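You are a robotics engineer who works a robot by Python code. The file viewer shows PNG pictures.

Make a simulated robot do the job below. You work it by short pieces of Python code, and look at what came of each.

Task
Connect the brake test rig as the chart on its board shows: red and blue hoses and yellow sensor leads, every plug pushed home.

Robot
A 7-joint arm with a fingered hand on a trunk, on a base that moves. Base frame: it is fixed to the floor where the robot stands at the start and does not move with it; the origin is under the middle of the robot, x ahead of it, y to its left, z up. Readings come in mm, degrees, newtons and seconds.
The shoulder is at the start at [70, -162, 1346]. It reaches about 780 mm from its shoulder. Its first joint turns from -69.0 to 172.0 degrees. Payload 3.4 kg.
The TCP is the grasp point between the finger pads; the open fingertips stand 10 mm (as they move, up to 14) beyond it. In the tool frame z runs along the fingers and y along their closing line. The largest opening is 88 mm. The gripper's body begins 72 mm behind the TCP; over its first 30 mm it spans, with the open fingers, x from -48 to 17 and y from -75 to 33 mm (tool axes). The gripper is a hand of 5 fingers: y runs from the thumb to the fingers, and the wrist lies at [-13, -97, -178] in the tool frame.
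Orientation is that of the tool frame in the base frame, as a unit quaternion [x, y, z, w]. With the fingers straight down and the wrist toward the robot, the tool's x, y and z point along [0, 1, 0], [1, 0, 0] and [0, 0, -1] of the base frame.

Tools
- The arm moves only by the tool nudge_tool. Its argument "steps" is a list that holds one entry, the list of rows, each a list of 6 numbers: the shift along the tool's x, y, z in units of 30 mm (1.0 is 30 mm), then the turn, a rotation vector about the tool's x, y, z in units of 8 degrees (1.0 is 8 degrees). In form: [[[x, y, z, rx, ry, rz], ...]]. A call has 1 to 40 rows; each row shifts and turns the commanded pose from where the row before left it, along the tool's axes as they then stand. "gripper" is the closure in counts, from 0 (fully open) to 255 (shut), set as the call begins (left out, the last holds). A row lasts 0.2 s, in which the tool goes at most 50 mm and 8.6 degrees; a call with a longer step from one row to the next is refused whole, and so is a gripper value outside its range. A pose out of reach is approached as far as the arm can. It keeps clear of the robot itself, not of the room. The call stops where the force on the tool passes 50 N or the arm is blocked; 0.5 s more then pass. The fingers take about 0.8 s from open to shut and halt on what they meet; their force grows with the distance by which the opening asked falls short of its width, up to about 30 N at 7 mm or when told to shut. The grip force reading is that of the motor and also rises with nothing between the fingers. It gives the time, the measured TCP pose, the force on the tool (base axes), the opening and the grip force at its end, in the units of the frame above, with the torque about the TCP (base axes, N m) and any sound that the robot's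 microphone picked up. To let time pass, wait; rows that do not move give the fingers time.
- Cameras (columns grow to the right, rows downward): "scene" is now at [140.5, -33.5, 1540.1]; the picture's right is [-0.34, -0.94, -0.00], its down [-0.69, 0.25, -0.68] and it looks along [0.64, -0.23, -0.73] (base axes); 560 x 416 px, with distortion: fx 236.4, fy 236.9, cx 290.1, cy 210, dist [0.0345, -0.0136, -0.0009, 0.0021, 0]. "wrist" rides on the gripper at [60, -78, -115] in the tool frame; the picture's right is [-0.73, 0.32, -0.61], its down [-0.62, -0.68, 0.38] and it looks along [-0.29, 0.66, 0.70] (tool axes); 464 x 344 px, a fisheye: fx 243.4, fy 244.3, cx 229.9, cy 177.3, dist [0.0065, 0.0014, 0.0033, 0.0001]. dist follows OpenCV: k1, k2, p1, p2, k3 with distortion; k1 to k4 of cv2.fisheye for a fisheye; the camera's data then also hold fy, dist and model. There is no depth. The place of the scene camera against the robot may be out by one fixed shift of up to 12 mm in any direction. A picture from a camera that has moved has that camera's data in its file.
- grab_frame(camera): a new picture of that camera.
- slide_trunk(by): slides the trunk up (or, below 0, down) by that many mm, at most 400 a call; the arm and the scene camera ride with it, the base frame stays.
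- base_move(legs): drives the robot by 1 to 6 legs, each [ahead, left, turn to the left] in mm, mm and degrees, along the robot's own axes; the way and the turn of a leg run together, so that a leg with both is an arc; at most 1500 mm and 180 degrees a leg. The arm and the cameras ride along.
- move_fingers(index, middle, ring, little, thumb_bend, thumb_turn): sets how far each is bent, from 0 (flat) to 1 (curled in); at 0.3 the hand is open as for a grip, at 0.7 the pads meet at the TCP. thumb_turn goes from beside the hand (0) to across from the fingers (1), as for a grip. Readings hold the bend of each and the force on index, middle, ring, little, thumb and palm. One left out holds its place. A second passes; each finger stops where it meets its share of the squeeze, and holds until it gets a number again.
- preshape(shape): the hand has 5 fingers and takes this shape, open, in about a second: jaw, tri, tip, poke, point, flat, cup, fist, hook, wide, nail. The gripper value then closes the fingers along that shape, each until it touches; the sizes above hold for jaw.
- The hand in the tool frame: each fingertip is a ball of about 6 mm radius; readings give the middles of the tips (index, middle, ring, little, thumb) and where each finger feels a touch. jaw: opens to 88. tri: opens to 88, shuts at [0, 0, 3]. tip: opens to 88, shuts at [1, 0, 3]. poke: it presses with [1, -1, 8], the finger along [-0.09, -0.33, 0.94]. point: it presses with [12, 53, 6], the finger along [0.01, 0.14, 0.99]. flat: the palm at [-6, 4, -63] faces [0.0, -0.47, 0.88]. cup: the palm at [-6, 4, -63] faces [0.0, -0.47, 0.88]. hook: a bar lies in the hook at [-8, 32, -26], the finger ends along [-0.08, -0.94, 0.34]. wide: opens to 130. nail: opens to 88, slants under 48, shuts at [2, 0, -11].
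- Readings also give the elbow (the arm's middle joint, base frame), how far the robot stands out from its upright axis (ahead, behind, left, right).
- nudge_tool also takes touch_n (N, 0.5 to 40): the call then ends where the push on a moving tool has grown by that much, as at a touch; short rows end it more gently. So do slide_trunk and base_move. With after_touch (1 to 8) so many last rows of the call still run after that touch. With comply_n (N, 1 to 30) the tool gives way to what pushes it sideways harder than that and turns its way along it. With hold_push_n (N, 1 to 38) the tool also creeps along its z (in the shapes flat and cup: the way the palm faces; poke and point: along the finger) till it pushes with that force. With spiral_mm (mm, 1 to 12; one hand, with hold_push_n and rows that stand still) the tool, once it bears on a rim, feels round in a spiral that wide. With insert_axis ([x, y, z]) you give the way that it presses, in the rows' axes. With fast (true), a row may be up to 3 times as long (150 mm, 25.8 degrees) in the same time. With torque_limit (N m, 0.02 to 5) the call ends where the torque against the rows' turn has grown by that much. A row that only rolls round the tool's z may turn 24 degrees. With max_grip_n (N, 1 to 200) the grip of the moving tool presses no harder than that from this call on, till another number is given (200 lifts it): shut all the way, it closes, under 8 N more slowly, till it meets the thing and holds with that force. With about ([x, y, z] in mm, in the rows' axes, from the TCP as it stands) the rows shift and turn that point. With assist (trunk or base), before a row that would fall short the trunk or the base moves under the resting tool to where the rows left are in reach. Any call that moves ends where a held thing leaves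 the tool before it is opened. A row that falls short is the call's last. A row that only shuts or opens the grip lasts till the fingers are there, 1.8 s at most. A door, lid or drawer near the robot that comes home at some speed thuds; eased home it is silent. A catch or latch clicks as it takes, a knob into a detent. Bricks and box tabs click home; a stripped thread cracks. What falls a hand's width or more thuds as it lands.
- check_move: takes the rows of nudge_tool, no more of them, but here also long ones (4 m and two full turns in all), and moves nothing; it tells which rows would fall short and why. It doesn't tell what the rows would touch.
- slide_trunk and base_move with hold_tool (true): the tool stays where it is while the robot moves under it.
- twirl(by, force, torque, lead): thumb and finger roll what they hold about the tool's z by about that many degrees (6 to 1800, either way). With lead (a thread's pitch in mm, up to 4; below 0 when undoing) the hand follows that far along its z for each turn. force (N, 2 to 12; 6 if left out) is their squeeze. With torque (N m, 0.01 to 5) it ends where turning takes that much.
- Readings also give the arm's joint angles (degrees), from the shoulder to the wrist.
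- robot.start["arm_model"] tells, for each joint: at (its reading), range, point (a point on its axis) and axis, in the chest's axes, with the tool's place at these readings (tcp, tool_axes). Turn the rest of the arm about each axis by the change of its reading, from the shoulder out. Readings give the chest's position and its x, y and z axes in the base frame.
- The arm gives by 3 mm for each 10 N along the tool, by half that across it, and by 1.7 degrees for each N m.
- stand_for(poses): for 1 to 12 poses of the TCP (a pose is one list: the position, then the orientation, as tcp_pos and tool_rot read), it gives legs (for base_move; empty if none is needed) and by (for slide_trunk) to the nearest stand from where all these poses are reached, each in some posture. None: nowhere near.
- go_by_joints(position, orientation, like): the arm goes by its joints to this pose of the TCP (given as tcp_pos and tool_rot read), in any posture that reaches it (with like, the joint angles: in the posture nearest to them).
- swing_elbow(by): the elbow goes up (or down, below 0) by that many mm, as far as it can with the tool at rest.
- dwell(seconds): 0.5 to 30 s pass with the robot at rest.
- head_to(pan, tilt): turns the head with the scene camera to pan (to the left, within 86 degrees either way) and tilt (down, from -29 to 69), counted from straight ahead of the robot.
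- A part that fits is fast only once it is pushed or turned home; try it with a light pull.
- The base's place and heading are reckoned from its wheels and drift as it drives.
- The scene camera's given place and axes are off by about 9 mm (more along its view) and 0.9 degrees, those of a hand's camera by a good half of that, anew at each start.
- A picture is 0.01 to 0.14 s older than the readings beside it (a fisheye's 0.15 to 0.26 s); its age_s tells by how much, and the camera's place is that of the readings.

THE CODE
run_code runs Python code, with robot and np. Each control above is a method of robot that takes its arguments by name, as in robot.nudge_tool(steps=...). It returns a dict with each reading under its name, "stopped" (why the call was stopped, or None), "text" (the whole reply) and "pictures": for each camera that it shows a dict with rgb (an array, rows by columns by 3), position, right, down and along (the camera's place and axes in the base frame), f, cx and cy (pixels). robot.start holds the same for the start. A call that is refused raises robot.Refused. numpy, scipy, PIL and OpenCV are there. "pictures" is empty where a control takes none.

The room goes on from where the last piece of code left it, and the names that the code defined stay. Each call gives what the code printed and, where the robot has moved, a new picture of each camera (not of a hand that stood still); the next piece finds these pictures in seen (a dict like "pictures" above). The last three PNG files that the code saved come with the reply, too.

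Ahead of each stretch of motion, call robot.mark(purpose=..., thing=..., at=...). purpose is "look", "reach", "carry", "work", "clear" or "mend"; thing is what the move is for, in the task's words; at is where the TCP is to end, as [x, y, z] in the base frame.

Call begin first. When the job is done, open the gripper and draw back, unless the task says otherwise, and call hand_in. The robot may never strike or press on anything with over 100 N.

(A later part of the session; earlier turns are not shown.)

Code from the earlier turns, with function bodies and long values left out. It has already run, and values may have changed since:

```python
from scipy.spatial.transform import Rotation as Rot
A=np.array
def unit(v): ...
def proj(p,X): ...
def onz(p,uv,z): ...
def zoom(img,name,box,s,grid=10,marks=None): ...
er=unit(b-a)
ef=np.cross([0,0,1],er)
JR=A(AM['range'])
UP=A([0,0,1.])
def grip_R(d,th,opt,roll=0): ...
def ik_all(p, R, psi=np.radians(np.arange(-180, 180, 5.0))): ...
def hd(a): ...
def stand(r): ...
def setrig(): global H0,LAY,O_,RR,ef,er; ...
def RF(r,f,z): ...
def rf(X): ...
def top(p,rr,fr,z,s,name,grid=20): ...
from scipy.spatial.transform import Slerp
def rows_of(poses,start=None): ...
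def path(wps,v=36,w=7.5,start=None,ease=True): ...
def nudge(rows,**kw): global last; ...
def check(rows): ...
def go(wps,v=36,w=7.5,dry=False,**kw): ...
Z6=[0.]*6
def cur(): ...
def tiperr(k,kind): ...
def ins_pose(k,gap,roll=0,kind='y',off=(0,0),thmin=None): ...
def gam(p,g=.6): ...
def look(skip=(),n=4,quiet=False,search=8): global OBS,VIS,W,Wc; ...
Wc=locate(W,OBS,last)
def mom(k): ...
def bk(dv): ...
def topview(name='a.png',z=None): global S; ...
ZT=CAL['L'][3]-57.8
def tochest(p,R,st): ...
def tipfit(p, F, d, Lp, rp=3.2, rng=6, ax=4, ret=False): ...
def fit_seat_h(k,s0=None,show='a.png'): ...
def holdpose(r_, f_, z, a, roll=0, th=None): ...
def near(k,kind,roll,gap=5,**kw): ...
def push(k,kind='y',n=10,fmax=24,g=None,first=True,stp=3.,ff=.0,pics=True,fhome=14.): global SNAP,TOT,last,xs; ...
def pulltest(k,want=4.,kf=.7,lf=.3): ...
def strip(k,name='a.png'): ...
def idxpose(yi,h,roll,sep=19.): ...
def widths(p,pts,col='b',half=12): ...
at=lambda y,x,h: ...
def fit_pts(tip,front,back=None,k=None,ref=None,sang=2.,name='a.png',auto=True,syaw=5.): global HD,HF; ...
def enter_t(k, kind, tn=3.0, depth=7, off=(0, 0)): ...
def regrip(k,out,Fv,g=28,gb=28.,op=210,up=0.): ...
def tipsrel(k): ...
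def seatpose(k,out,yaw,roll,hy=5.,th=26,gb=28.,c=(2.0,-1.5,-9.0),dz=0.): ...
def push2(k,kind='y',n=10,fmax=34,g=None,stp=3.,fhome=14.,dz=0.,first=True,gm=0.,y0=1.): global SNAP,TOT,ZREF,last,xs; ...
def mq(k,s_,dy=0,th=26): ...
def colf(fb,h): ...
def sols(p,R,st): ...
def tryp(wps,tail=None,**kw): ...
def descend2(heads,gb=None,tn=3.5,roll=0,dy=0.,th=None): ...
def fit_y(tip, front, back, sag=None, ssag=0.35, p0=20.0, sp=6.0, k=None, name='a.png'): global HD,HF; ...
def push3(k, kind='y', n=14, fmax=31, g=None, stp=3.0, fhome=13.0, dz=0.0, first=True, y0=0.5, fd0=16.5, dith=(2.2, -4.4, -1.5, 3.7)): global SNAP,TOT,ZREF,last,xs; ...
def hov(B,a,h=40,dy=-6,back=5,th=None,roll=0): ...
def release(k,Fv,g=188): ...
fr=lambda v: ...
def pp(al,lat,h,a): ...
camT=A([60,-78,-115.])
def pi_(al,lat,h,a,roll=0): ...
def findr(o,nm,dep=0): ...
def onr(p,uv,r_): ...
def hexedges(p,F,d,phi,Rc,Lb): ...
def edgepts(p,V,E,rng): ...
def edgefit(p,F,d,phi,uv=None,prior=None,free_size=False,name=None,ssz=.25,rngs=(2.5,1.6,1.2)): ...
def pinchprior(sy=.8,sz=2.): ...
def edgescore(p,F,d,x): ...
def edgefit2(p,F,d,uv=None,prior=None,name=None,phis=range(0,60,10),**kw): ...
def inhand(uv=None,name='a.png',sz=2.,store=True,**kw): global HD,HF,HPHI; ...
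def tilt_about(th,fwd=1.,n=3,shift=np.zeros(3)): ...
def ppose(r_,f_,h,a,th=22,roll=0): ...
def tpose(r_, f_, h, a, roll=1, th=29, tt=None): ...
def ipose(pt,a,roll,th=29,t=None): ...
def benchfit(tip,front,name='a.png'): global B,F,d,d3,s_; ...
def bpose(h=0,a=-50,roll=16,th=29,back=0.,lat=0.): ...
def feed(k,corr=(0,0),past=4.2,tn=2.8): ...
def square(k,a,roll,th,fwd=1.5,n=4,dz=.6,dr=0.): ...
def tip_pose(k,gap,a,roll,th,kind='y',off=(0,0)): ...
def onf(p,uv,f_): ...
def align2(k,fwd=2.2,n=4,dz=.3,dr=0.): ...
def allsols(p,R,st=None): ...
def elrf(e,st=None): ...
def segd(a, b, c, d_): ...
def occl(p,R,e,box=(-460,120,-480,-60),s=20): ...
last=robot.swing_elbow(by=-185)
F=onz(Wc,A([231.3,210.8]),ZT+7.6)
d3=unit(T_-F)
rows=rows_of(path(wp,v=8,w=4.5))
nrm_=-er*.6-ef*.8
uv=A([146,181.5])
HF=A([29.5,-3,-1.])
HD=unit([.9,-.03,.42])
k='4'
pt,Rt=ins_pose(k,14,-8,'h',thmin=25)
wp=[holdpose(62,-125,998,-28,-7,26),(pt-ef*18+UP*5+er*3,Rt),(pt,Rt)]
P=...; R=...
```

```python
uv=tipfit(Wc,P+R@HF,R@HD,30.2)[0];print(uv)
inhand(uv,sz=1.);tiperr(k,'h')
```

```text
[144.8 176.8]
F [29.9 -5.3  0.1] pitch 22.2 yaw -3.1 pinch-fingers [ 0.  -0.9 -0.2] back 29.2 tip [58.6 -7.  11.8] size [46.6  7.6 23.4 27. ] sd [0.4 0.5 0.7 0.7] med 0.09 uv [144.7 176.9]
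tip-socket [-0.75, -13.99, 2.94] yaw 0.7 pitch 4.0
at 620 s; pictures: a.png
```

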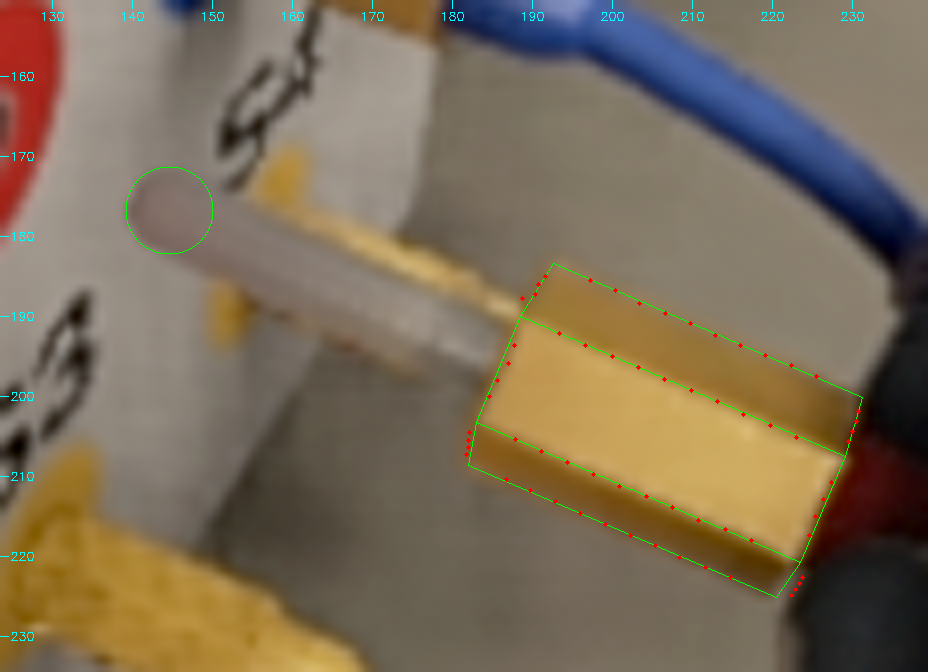

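```python
near(k,'h',-8,5,thmin=24)
look(n=8);P,R=cur();uv=tipfit(Wc,P+R@HF,R@HD,30.2)[0];print(uv)
inhand(uv,sz=1.);e=tiperr(k,'h');c=proj(Wc,RF(*LAY[k]))
zoom(gam(Wc,.6)['rgb'],'b.png',(c[0]-30,c[1]-30,c[0]+70,c[1]+50),10,marks=[c,proj(Wc,RF(*LAY[k])-ef*(3.2-e[1])),uv])
```

```text
t 621.2 tcp [ 26.8 -62.1 967.5] F [ 0.4 -0.6 -0.3] w 2.5 ff [8.0, 0.0, 0.0, 0.0, 8.1, 0.0] tips [3.7, 5.6, -9.8] [2.2, -11.2, -11.7] q [41, 3, 98, 85, -59, -35, 55] el [-296. -304. 1158.] zc 1392.3 | None ['touch: [[3.4, 2.3, -9.9], -, -, -, [2.2, -7.6, -10.9]]', "joints allow a turn about the tool's z of: [170.0, -360.0]"]
vis [ 25.  -62.8 966.6] cam [ -70.3  -50.9 1079.5] {'3': [0.0, -0.1], '4': [-0.0, 0.1]} []
[145.2 176.7]
F [29.9 -5.1  0. ] pitch 22.6 yaw -2.7 pinch-fingers [ 0.1 -1.  -0.4] back 29.1 tip [58.5 -6.6 11.9] size [46.7  7.7 23.5 27. ] sd [0.5 0.5 0.7 0.7] med 0.11 uv [145.2 176.7]
tip-socket [0.12, -5.02, 0.17] yaw -0.3 pitch 1.3
at 621 s; pictures: scene, wrist, a.png, b.png
```

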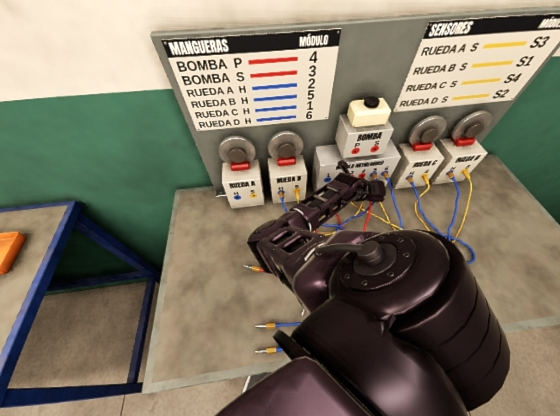

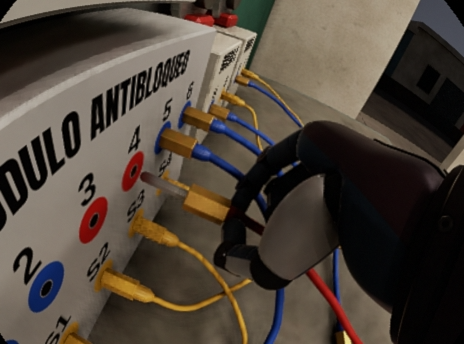

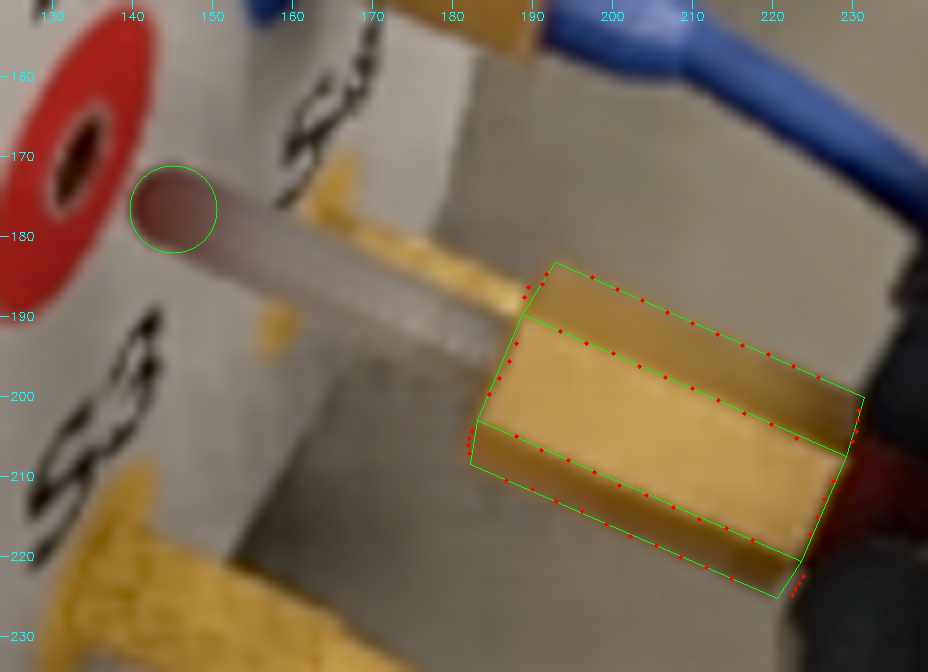

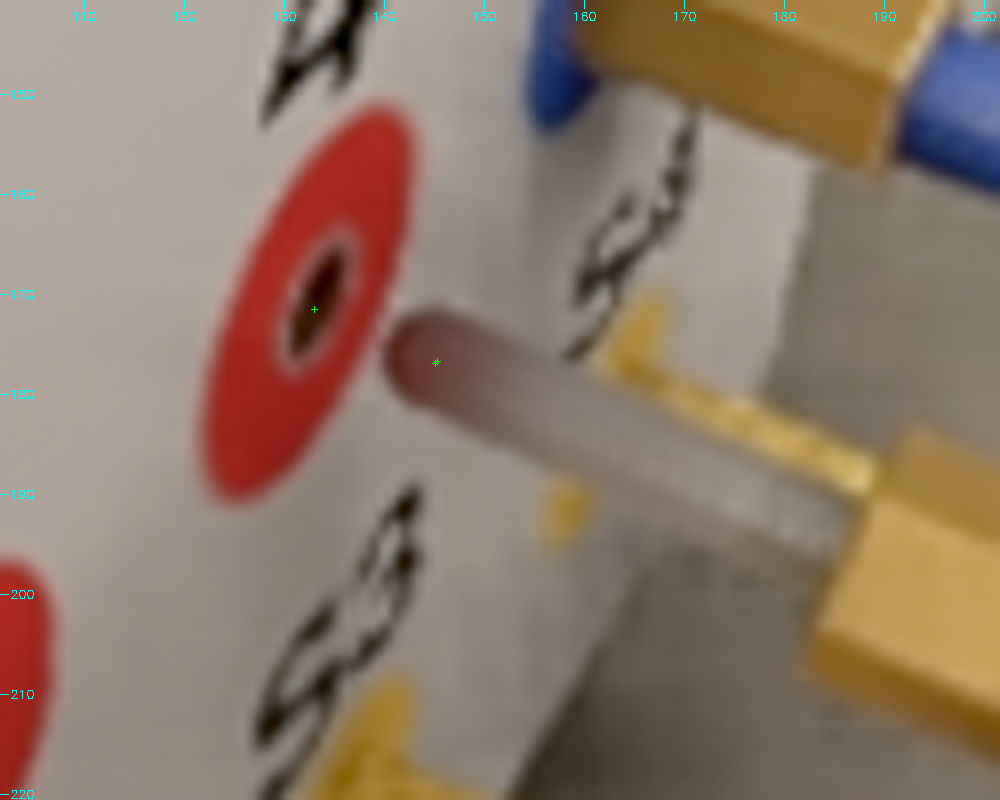

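```python
feed(k,(-.1,-.15))
```

```text
t 623.4 tcp [ 25.1 -54.4 966. ] F [ 0.2 -0.1 -0.4] w 2.5 ff [8.0, 0.1, 0.1, 0.0, 8.2, 0.0] tips [3.7, 5.6, -9.8] [2.2, -11.2, -11.7] q [42, 4, 98, 83, -61, -34, 57] el [-295. -300. 1163.] zc 1392.3 | None ['touch: [[3.9, 1.9, -10.5], -, -, -, [1.4, -8.0, -11.5]]', "joints allow a turn about the tool's z of: [160.0, -360.0]"]
vis [ 25.2 -53.6 965.9] cam [ -70.4  -41.7 1078.6] {'2': [0.0, 0.1], '3': [0.0, -0.1]} []
tip-socket [0.36, 4.18, -0.48] yaw -0.4 pitch 1.4
F [ 0.2 -0.1 -0.4] M about hole [ 67.8 -13.1 -21.9]
index [  9.4 -54.5  -1.4] thumb [ -7.5 -55.7  -2.8] mid [  0.9 -55.1  -2.1]
at 623 s; pictures: scene, wrist, b.png
```

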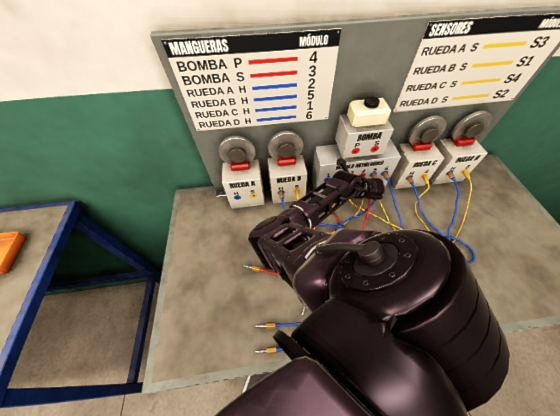

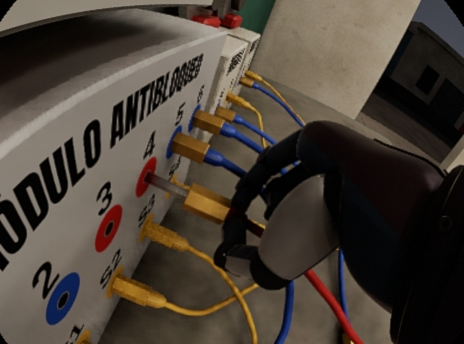

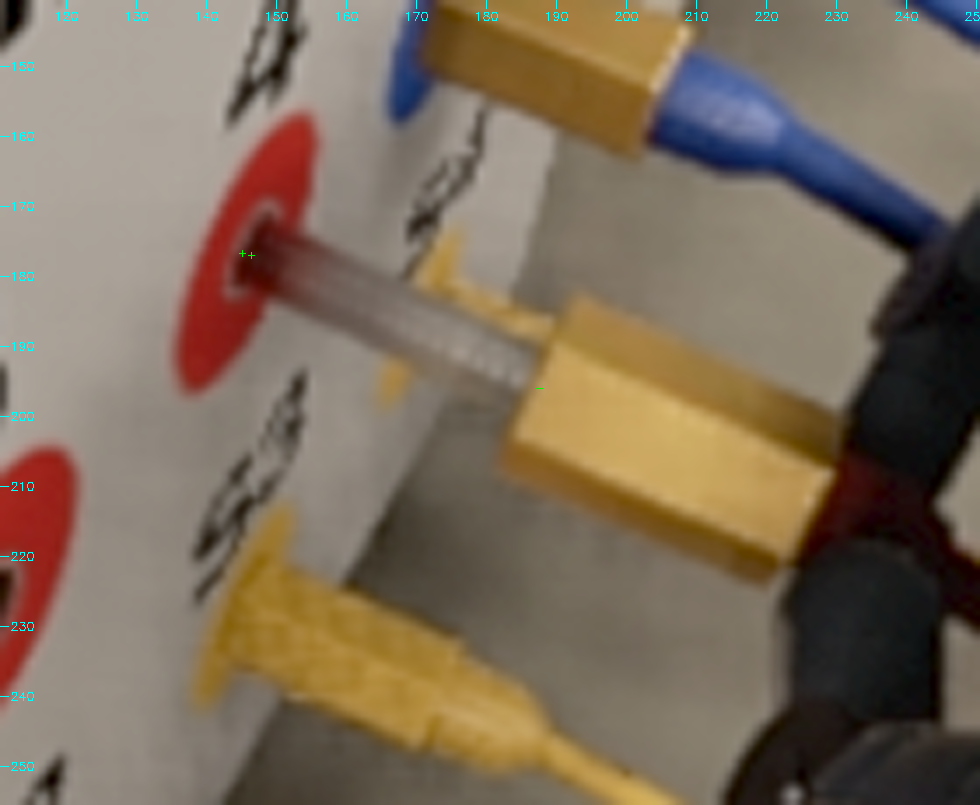

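```python
def seal(k,a,roll,th,fwd=9.,dz=.6,dr=0.,tn=4.):
    P,R=cur();c=(A(last['fingertips'][0])+A(last['fingertips'][4]))/2;e=rf(P+R@c)-LAY[k];Rg=grip_R(hd(a),th,'A',roll);sl=Slerp([0,1],Rot.from_matrix([R,Rg]));ps=[]
    n=int(round(fwd/1.5))
    for i in range(1,n+1):
        t=min(i/3,1);R2=sl(t).as_matrix();ps.append((P+R@c+ef*fwd*i/n-(er*(e[0]-dr)+UP*(e[2]-dz))*t-R2@c,R2))
    rows=rows_of(ps);t=check(rows+[bk(ef*12),bk(ef*14)]);print('cam at seat',rf(ps[-1][0]+Rg@camT)-[0,e[1]+fwd+29,0],t[:100].split('fingertips')[0])
    if not t.startswith('every'): raise RuntimeError
    nudge(rows,touch_n=tn);look(quiet=True);tipsrel(k);mom(k)
seal(k,0,-8,28.5)
P,R=cur();xs,im=fit_seat_h(k,-rf(P+R@HF)[1])
```

```text
cam at seat [ -71.2  -28.6 1086.3] every row is in reach

t 625.4 tcp [ 24.4 -45.1 967.8] F [ 0.  -1.4 -0.4] w 2.7 ff [15.6, 0.0, 0.1, 0.0, 14.8, 0.0] tips [3.8, 6.0, -9.8] [2.2, -11.2, -11.7] q [38, 4, 96, 85, -49, -33, 50] el [-291. -309. 1150.] zc 1392.3 | stopped in row 6: the force on the tool changed by as much as was asked; the commanded pose now lies on the row's line, as far along as the tool got ['touch: [[2.8, 3.0, -10.0], -, -, -, [2.2, -7.6, -11.1]]', "joints allow a turn about the tool's z of: [180.0, -360.0]", "stopped in row 6: the force on the tool changed by as much as was asked; the commanded pose now lies on the row's line, as far along as the tool got"]
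index [  9.2 -45.6   1.6] thumb [ -7.9 -47.9   0.1] mid [  0.6 -46.7   0.9]
F [ 0.  -1.4 -0.4] M about hole [-12.5 -37.2 -26. ]
seat: out 18.1 yaw -0.6 lat 0.3 grip back 29.5 phi 71
at 625 s; pictures: scene, wrist, a.png
```

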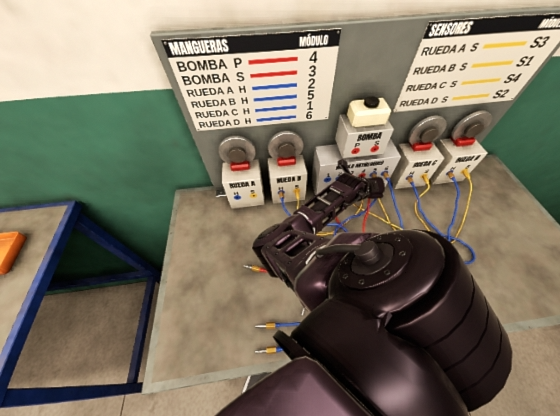

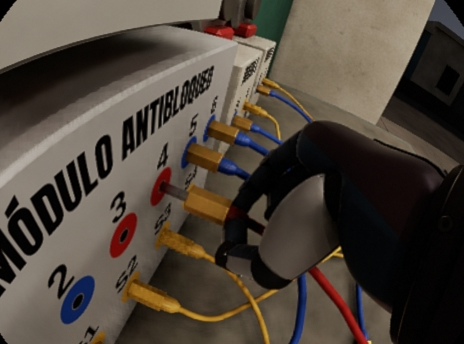

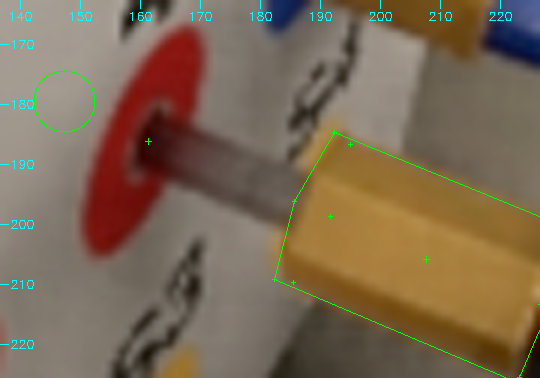

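```python
def sethole(k,out):
    global HD,HF
    P,R=cur();HD=R.T@ef;HF=R.T@(RF(*LAY[k])-ef*out-P)
sethole(k,18.1)
push(k,'h',n=8,g=18,stp=[4.5,5,5,4.5,4,3.5,3,3])
```

```text
F [ 0.  -1.4 -0.4] M about hole [-12.5 -37.2 -26. ]
t 626.4 tcp [ 25.1 -42.8 969. ] w 2.7 ff 17.7 15.3   | F [ 0.5 -3.2 -0.9] M about hole [ 43.5  14.9 -57.2]
seat: out 15.0 yaw -0.6 lat 0.1 grip back 29.3 phi 67
t 627.1 tcp [ 24.1 -38.1 970.5] w 2.8 ff 21.6 16.5   | F [ 1.  -5.8 -1.3] M about hole [ 41.9  12.7 -38.1]
seat: out 12.4 yaw -0.8 lat 0.3 grip back 29.4 phi 67
t 627.8 tcp [ 24.6 -36.3 970.6] w 2.8 ff 27.8 17.1   | F [  1.  -12.3  -1.8] M about hole [ 81.6  13.4 -93.4]
seat: out 10.3 yaw -0.4 lat 0.4 grip back 29.2 phi 67
t 628.5 tcp [ 24.2 -29.9 969.5] w 2.9 ff 25.2 16.7   | F [ 2.  -9.1 -0.9] M about hole [ 16.5 -28.7 -41.2]
seat: out 4.9 yaw -1.7 lat 0.0 grip back 29.2 phi 68
t 629.2 tcp [ 23.9 -28.3 969.6] w 3.4 ff 26.6 17.2   | F [  1.9 -10.5   0.2] M about hole [ 44.9 -25.6 -60. ]
seat: out 2.3 yaw -1.6 lat 0.0 grip back 29.1 phi 68
t 629.9 tcp [ 23.8 -27.5 968.6] w 3.4 ff 30.3 17.8  snap | F [  1.6 -14.4   0.3] M about hole [-23.   44.  -54.8]
seat: out 0.4 yaw -1.4 lat -0.2 grip back 28.8 phi 65
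t 630.6 tcp [ 23.9 -27.2 968.5] w 3.8 ff 36.2 17.5   | F [  1.8 -20.7  -0.9] M about hole [-33.   44.9 -76.2]
seat: out 0.5 yaw -1.6 lat 0.1 grip back 28.7 phi 66
snap True commanded [-3.4 29.5 -1.8]
at 631 s; pictures: scene, wrist, a.png
```

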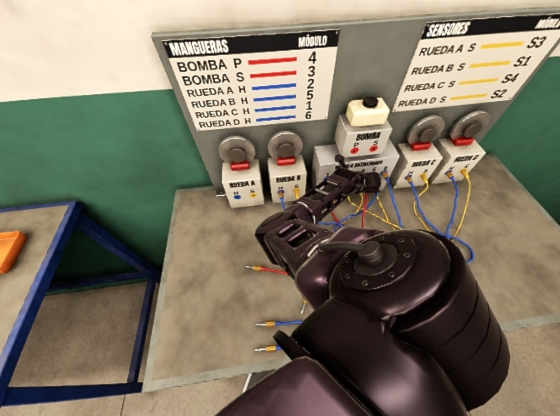

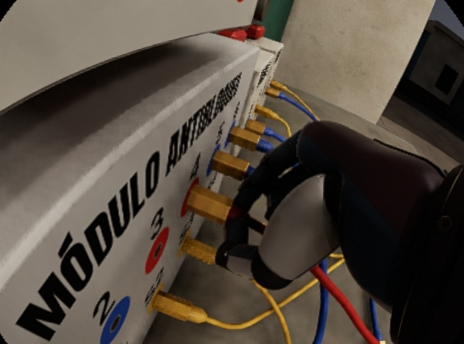

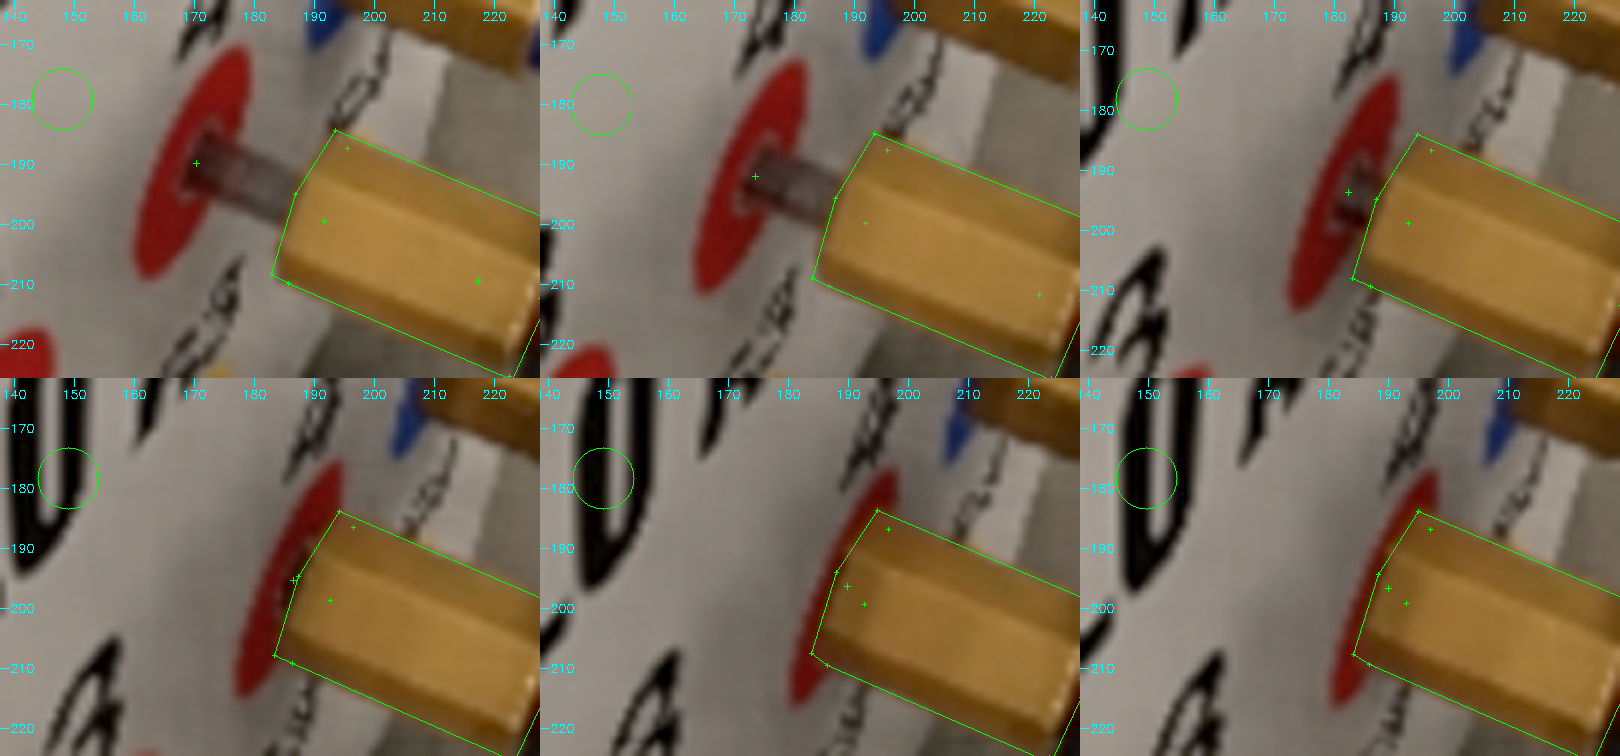

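```python
Fv=pulltest(k,4,.62);look(quiet=True);xs,im=fit_seat_h(k,.5)
```

```text
F [  1.8 -20.7  -0.9] M about hole [-30.   44.7 -65.4]
t 631.9 tcp [ 23.1 -27.7 969.4] F [1.7 5.4 0.5] w 2.9 ff [18.1, 0.0, 0.0, 0.1, 15.6, 0.0] tips [3.7, 6.3, -9.6] [2.5, -10.1, -11.9] q [40, 5, 96, 81, -54, -32, 53] el [-286. -298. 1160.] zc 1392.7 | None ['mean force: [3.65, -4.19, 0.44]', 'touch: [[3.7, 2.6, -10.4], -, -, -, [3.3, -7.7, -12.0]]', "joints allow a turn about the tool's z of: [160.0, -360.0]"]
F [2.1 5.2 0.5] M about hole [-4.9 -4.2 56.2]
seat: out 0.2 yaw -2.1 lat -0.3 grip back 30.4 phi 65
at 632 s; pictures: scene, wrist, a.png
```

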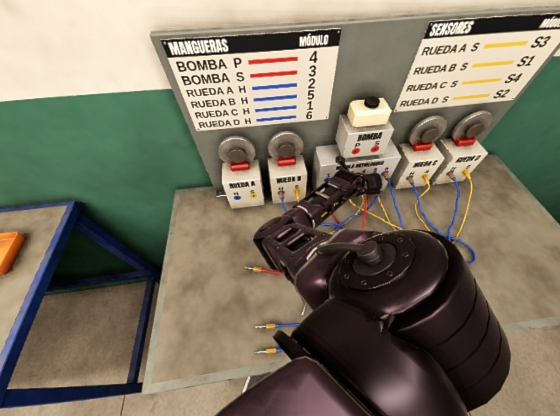

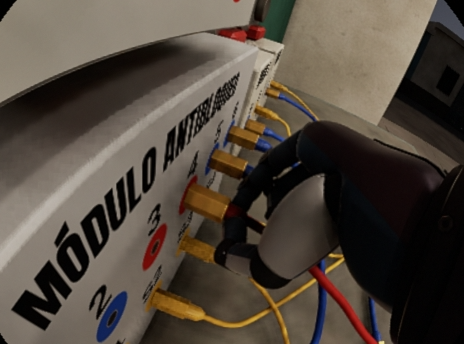

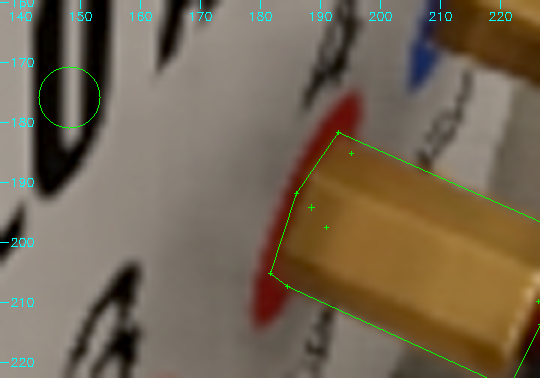

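```python
release(k,Fv,208)
look(quiet=True);P,R=cur()
w1=(P-R[:,2]*22-ef*8,R);w2=holdpose(5,-130,1030,15,-4,28)
B2_=RF(-224,-338,ZT+7)
for a in (163,150):
    w4=hov(B2_,a,70,th=27)
    print(a,allsols(*w4));print(tryp([w1,w2,holdpose(-90,-250,1020,85,0,27),w4]))
```

```text
t 632.8 tcp [ 22.  -29.4 968.4] F [-0.   0.1  0.4] w 18.7 ff [0.1, 0.1, 0.1, 0.1, 0.1, 0.0] tips [2.2, 15.5, -10.7] [2.4, -15.3, -12.0] q [40, 6, 96, 80, -54, -32, 54] el [-286. -298. 1160.] zc 1393.3 | None ["joints allow a turn about the tool's z of: [160.0, -360.0]"]
163 ['out 22 [-43, 76, -21, 111, 141, -16, -77]', 'outflip 33 [13, 84, -86, 111, 19, 14, 51]']
24 every row is in reach
True
150 ['out 20 [-45, 23, 26, 114, 80, -63, -40]', 'outflip 30 [31, 84, -112, 114, 75, 20, 4]']
23 every row is in reach
True
at 633 s; pictures: scene, wrist
```

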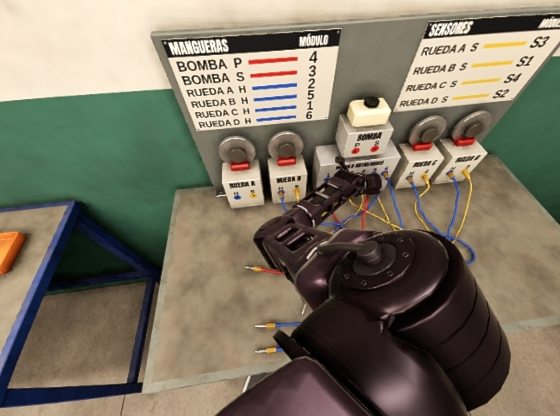

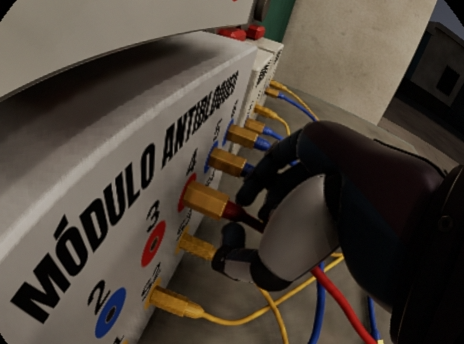

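```python
w2=holdpose(15,-130,1030,-15,-4,28)
for a in (-197,-185):
  for mid in [[holdpose(-50,-270,1010,-90,0,27),holdpose(-160,-350,980,-150,0,27)],[holdpose(-20,-230,1030,-80,0,27),holdpose(-130,-300,1000,-150,0,27)]]:
    w4=hov(B2_,a,45,th=27);ps=path([w1,w2]+mid+[w4],v=70,w=14);print(a,len(ps),check(rows_of(ps))[:330].split('fingertips')[0])
for p_,a in[((-224,-338,ZT+7),-197),((-190,-370,ZT+40),-150),((-100,-370,ZT+60),-90),((-40,-280,ZT+80),-30),((-20,-150,ZT+100),0)]:
    pp,RR_=holdpose(*p_,a,0,27);q,el=ik_all(*tochest(pp,RR_,stand(last)));print(p_,a)
    lo=JR[:,0].copy();m=np.minimum(q-lo,JR[:,1]-q).min(1)
    for nm,sel in(('q6<0,q5<0',(q[:,5]<0)&(q[:,4]<0)),('q6<0,q5>0',(q[:,5]<0)&(q[:,4]>0)),('q6>0,q5<0',(q[:,5]>0)&(q[:,4]<0)),('q6>0,q5>0',(q[:,5]>0)&(q[:,4]>0))):
        if sel.any(): i=np.where(sel)[0][np.argmax(m[sel])];print('   ',nm,m[i].round(),q[i].round().astype(int),elrf(el[i]).round())
```

```text
-197 25 would fall short: row 22, 23, 24, 25 (row 22: joint 3, 6 at its end (1 is at the shoulder); short by 6.0 mm and 3.0 degrees; another posture of the arm reaches the last pose; with assist the robot looks for a place from which the rows are in reach)

-197 25 would fall short: row 23, 24, 25 (row 23: joint 3, 6 at its end (1 is at the shoulder); short by 17.0 mm and 6.0 degrees; another posture of the arm reaches the last pose; with assist the robot looks for a place from which the rows are in reach)

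-185 24 would fall short: row 22, 23, 24 (row 22: joint 3, 6 at its end (1 is at the shoulder); short by 3.0 mm and 1.0 degrees; another posture of the arm reaches the last pose; with assist the robot looks for a place from which the rows are in reach)

-185 24 would fall short: row 23, 24 (row 23: joint 3, 6 at its end (1 is at the shoulder); short by 23.0 mm and 6.0 degrees; another posture of the arm reaches the last pose; with assist the robot looks for a place from which the rows are in reach)

(-224, -338, np.float64(887.8035237475634)) -197
    q6<0,q5<0 22.0 [  30   71 -110   95 -137  -21 -150] [ -23. -261. 1278.]
    q6<0,q5>0 37.0 [-28  62 -31  95 127 -24 -72] [  32. -354. 1242.]
    q6>0,q5<0 49.0 [ -2  71 -69  95   0  16  66] [   8. -298. 1266.]
    q6>0,q5>0 49.0 [ 19  72 -97  95  31  18  40] [ -12. -272. 1275.]
(-190, -370, np.float64(920.8035237475634)) -150
    q6<0,q5>0 42.0 [ 23  73 -89 100 122 -39 -85] [ -14. -264. 1287.]
    q6>0,q5<0 43.0 [  35   73 -104  100  -52   35   91] [ -25. -252. 1294.]
    q6>0,q5>0 3.0 [ 64   4 143 100  94  78  -7] [-345. -252. 1239.]
(-100, -370, np.float64(940.8035237475634)) -90
    q6<0,q5<0 11.0 [ 62 -11 136 110 -93 -51 135] [-403. -307. 1230.]
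    q6<0,q5>0 19.0 [  49   70 -119  110   87  -62  -94] [ -45. -235. 1300.]
    q6>0,q5<0 19.0 [  49   70 -119  110  -93   62   86] [ -45. -235. 1300.]
    q6>0,q5>0 11.0 [ 62 -11 136 110  87  51 -45] [-403. -307. 1230.]
(-40, -280, np.float64(960.8035237475634)) -30
    q6<0,q5<0 10.0 [ 60 -11 137 119 -27 -23  30] [-401. -311. 1223.]
    q6<0,q5>0 2.0 [  66   70 -145  119   47  -78 -116] [ -52. -223. 1323.]
    q6>0,q5<0 2.0 [  66   70 -145  119 -133   78   64] [ -52. -223. 1323.]
    q6>0,q5>0 10.0 [  60  -11  137  119  153   23 -150] [-401. -311. 1223.]
(-20, -150, np.float64(980.8035237475634)) 0
    q6<0,q5<0 21.0 [ 60  -1 126 110 -12 -36 -10] [-357. -271. 1224.]
    q6<0,q5>0 8.0 [ 71  10 139 110   3 -34 -40] [-330. -224. 1275.]
    q6>0,q5<0 7.0 [  48   86 -113  110 -155   74   22] [  10. -265. 1351.]
    q6>0,q5>0 14.0 [   5   -8   68  110  150   65 -109] [-246. -464. 1086.]
at 633 s; pictures: scene, wrist
```

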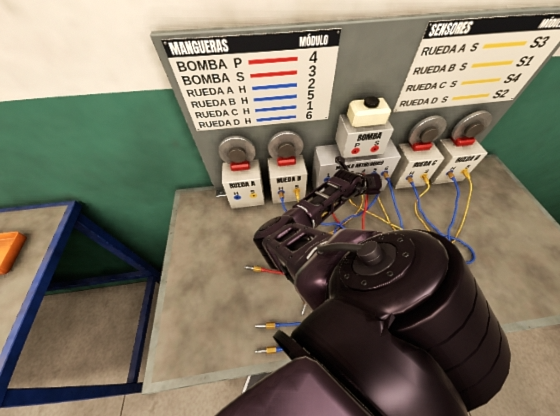

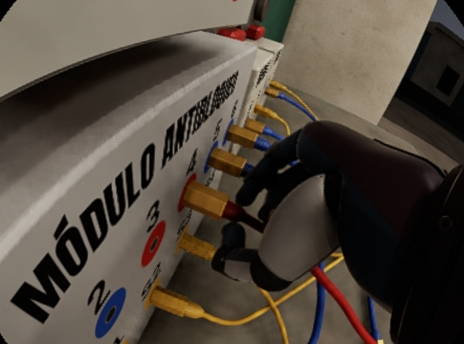

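```python
w2=holdpose(5,-130,1030,15,-4,28);w3=holdpose(-90,-250,1020,85,0,27);w4=hov(B2_,163,45,th=27);w5=hov(B2_,163,0,0,0,th=27)
def longrows(wps,start=None,v=110,w=24): return rows_of(path(wps,v=v,w=w,start=start,ease=False),start)
for rl,rl2 in((10,0),(15,-8),(20,5)):
    car=[holdpose(-215,-370,940,185,0,27),holdpose(-160,-390,980,225,rl,27),holdpose(-80,-340,1000,285,rl,27),holdpose(-25,-200,1000,345,rl,27),holdpose(-20,-72,978,360,rl2,26),holdpose(-20,-26,978,360,rl2,26)]
    rows=longrows([w1,w2,w3,w4,w5]+car);print(rl,rl2,len(rows),check(rows)[:330].split('fingertips')[0])
car=[holdpose(-250,-370,940,150,0,27),holdpose(-300,-330,990,80,0,27),holdpose(-200,-220,1010,0,0,27),holdpose(-20,-72,978,0,-8,26),holdpose(-20,-26,978,0,-8,26)]
rows=longrows([w1,w2,w3,w4,w5]+car);print('cw',len(rows),check(rows)[:330].split('fingertips')[0])
```

```text
Traceback (most recent call last):
  File "code335", line 5, in <module>
    rows=longrows([w1,w2,w3,w4,w5]+car);print(rl,rl2,len(rows),check(rows)[:330].split('fingertips')[0])
                                                               ~~~~~^^^^^^
  File "code22", line 30, in check
    t=robot.check_move(steps=[rows])['text'];return t
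      ~~~~~~~~~~~~~~~~^^^^^^^^^^^^^^
Refused: the rows must be a list of 1 to 40 entries
at 633 s; pictures: none, as the robot has not moved
```

```python
def longrows(wps,start=None,v=110,w=30):
    P_=[start or cur()]+list(wps);ps=[]
    for a,b in zip(P_,P_[1:]):
        n=int(np.ceil(max(np.linalg.norm(b[0]-a[0])/v,np.degrees(Rot.from_matrix(a[1].T@b[1]).magnitude())/w,1e-3)));sl=Slerp([0,1],Rot.from_matrix([a[1],b[1]]))
        ps+=[(a[0]+(b[0]-a[0])*i/n,sl(i/n).as_matrix()) for i in range(1,n+1)]
    return rows_of(ps,start)
def lchk(wps,tag=''):
    rows=longrows(wps);t=check(rows);print(tag,len(rows),t[:330].split('fingertips')[0].strip());return t.startswith('every')
for rl,rl2 in((10,0),(15,-8),(20,5)):
    car=[holdpose(-215,-370,940,185,0,27),holdpose(-160,-390,980,225,rl,27),holdpose(-80,-340,1000,285,rl,27),holdpose(-25,-200,1000,345,rl,27),holdpose(-20,-72,978,360,rl2,26),holdpose(-20,-26,978,360,rl2,26)]
    lchk([w1,w2,w3,w4,w5]+car,(rl,rl2))
car=[holdpose(-250,-370,940,150,0,27),holdpose(-300,-330,990,80,0,27),holdpose(-200,-220,1010,0,0,27),holdpose(-20,-72,978,0,-8,26),holdpose(-20,-26,978,0,-8,26)]
lchk([w1,w2,w3,w4,w5]+car,'cw')
```

```text
(10, 0) 20 every row is in reach
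(15, -8) 20 every row is in reach
(20, 5) 20 would fall short: row 19 (row 19: joint 7 at its end (1 is at the shoulder); short by 16.0 mm and 3.0 degrees; another posture of the arm reaches the last pose; with assist the robot looks for a place from which the rows are in reach)
cw 20 would fall short: row 13, 15, 16, 17, 18, 19, 20 (row 13: the arm would meet the robot's body; short by 28.0 mm and 24.0 degrees; another posture of the arm reaches the last pose; with assist the robot looks for a place from which the rows are in reach)
at 633 s; pictures: scene, wrist
```

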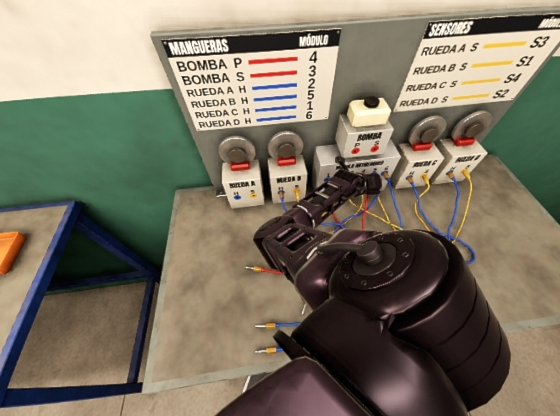

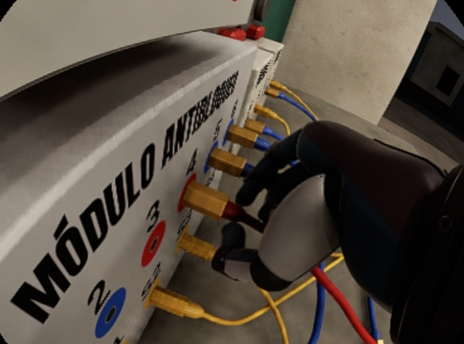

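```python
w3=holdpose(-50,-260,1020,90,0,27)
ps=path([w1,w2,w3]);print(check(rows_of(ps))[:100])
robot.mark(purpose='clear',thing='plug in 4',at=w2[0].tolist());nudge(rows_of(ps[:4]))
robot.mark(purpose='reach',thing='second red hose plug',at=w3[0].tolist());nudge(rows_of(ps[4:]),gripper=186)
look();topview('a.png');top(gam(Wc,.7),(-330,250),(-400,0),ZT+5,2.3,'b.png',50)
```

```text
every row is in reach
fingertips at the last pose, as now bent (base frame): [[676.0, -145.0, 1021.0
t 634.3 tcp [   2.3 -128.  1022.1] F [-0.7  0.2 -0.1] w 18.7 ff [0.0, 0.0, 0.0, 0.1, 0.0, 0.0] tips [2.2, 15.5, -10.7] [2.6, -13.8, -12.1] q [23, -6, 90, 116, -12, -61, 23] el [-287. -393. 1108.] zc 1393.3 | None ["joints allow a turn about the tool's z of: [240.0, -290.0]"]
t 638.7 tcp [ -51.3 -261.1 1009. ] F [-0.2 -0.1 -0.2] w 24.6 ff [0.0, 0.1, 0.0, 0.0, 0.0, 0.1] tips [1.8, 17.8, -10.7] [2.1, -18.6, -12.1] q [-64, 18, 49, 114, 84, -35, -4] el [  39. -604. 1255.] zc 1394.4 | None ["joints allow a turn about the tool's z of: [80.0, -120.0]"]
vis [ -52.1 -260.4 1009.2] cam [ -52.3 -339.2 1134.7] {'AH': [-0.0, 0.0], 'AS': [0.0, 0.1], '1': [0.0, -0.0], '2': [-0.0, -0.1], '3': [-0.0, -0.1], 'P': [0.1, 0.1], 'S': [-0.1, 0.1]} []
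at 639 s; pictures: scene, wrist, a.png, b.png
```

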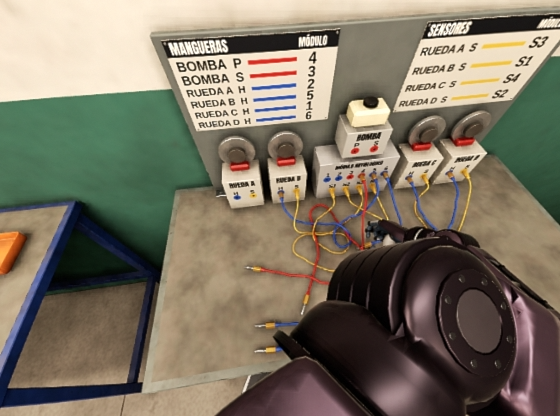

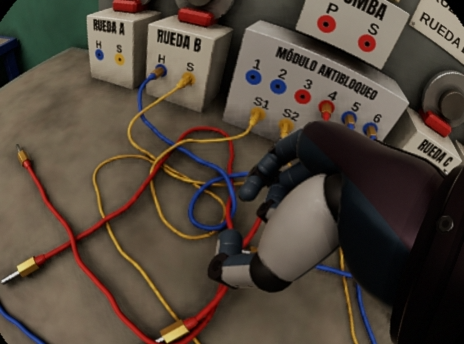

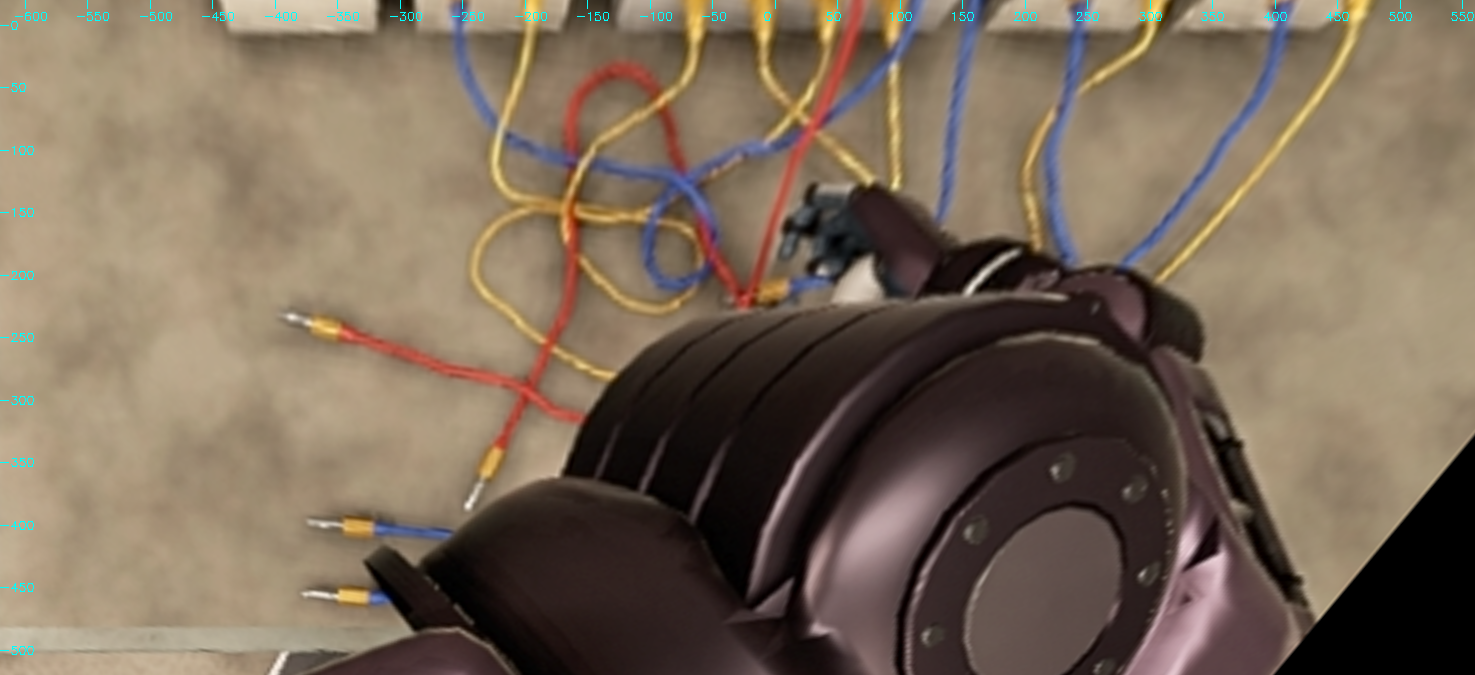

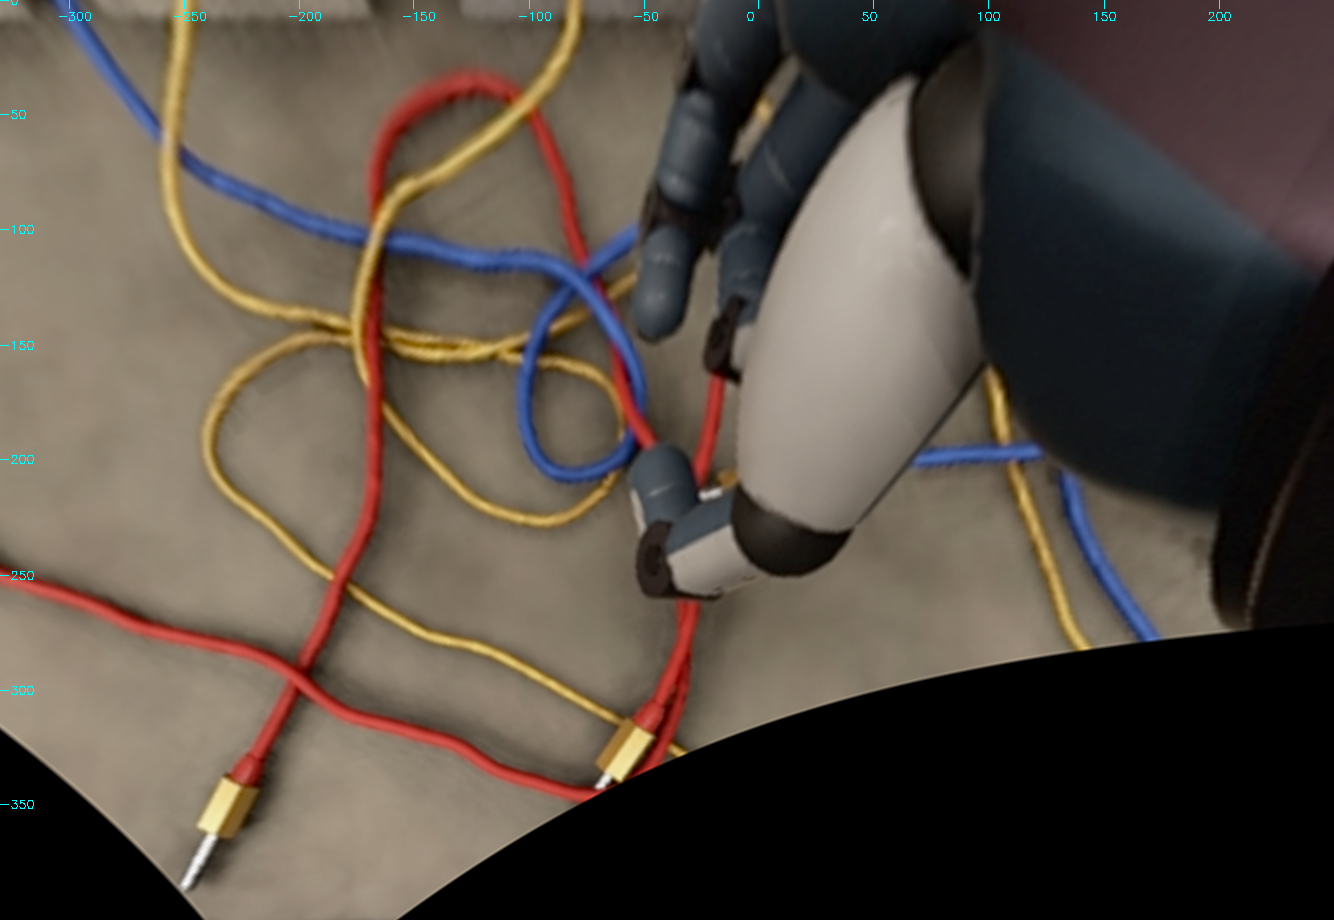

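```python
print(rf(onz(Wc,A([3.,281.]),ZT+7.3)),rf(onz(Wc,A([18.,271.]),ZT+7.3)),rf(onz(Wc,A([36.,261.]),ZT+7.3)))
B2_=RF(-224,-338,ZT+7);w4=hov(B2_,155,42,th=27);w5=hov(B2_,155,0,0,0,th=27)
for rl in (8,15,0):
    car=[holdpose(-228,-380,930,168,0,27),holdpose(-170,-415,960,200,0,27),holdpose(-80,-390,990,245,rl,27),holdpose(-20,-300,1000,290,rl,27),holdpose(-10,-200,1005,335,rl,27),holdpose(-20,-100,985,360,0,26),holdpose(-20,-72,978,360,-8,26),holdpose(-20,-26,978,360,-8,28)]
    lchk([holdpose(-150,-310,990,125,0,27),w4,w5]+car,rl)
```

```text
[-246.6 -383.5  888.1] [-236.7 -362.1  888.1] [-223.8 -339.2  888.1]
8 16 every row is in reach
15 16 every row is in reach
0 16 every row is in reach
at 639 s; pictures: scene, wrist
```

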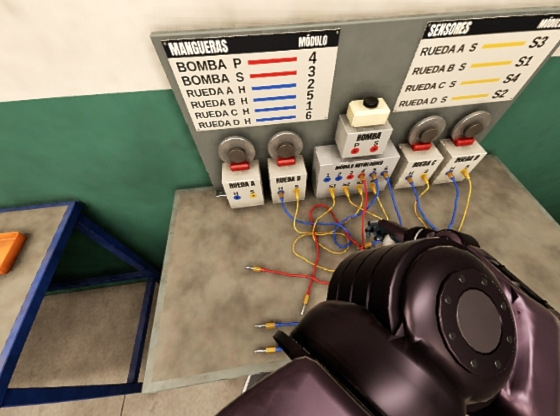

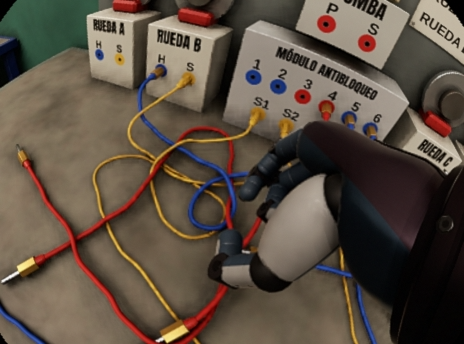

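```python
w4=hov(B2_,154,36,th=26,back=8)
robot.mark(purpose='reach',thing='second red hose plug',at=w4[0].tolist())
go([holdpose(-150,-310,990,125,0,27),w4])
look(n=6);P,R=cur();print(proj(Wc,[RF(-236.7,-362,ZT+7.3),RF(-248,-386,ZT+7.3)]))
c=proj(Wc,RF(-236.7,-362,ZT+7.3));zoom(gam(Wc,.6)['rgb'],'b.png',(c[0]-60,c[1]-50,c[0]+70,c[1]+50),8)
```

```text
t 641.1 tcp [-217.3 -337.9  910.9] F [-0.3  0.2  0.3] w 24.6 ff [0.0, 0.1, 0.0, 0.0, 0.0, 0.0] tips [1.8, 17.8, -10.7] [2.1, -18.6, -12.1] q [-41, 23, 22, 106, 80, -63, -48] el [   0. -528. 1165.] zc 1393.1 | None ["joints allow a turn about the tool's z of: [60.0, -170.0]"]
vis [-216.6 -336.7  911.5] cam [-147.2 -373.9 1037. ] {'AH': [0.0, -0.1], 'AS': [-0.1, 0.1]} []
[[184.4 209.9]
 [151.8 195.1]]
at 641 s; pictures: scene, wrist, b.png
```

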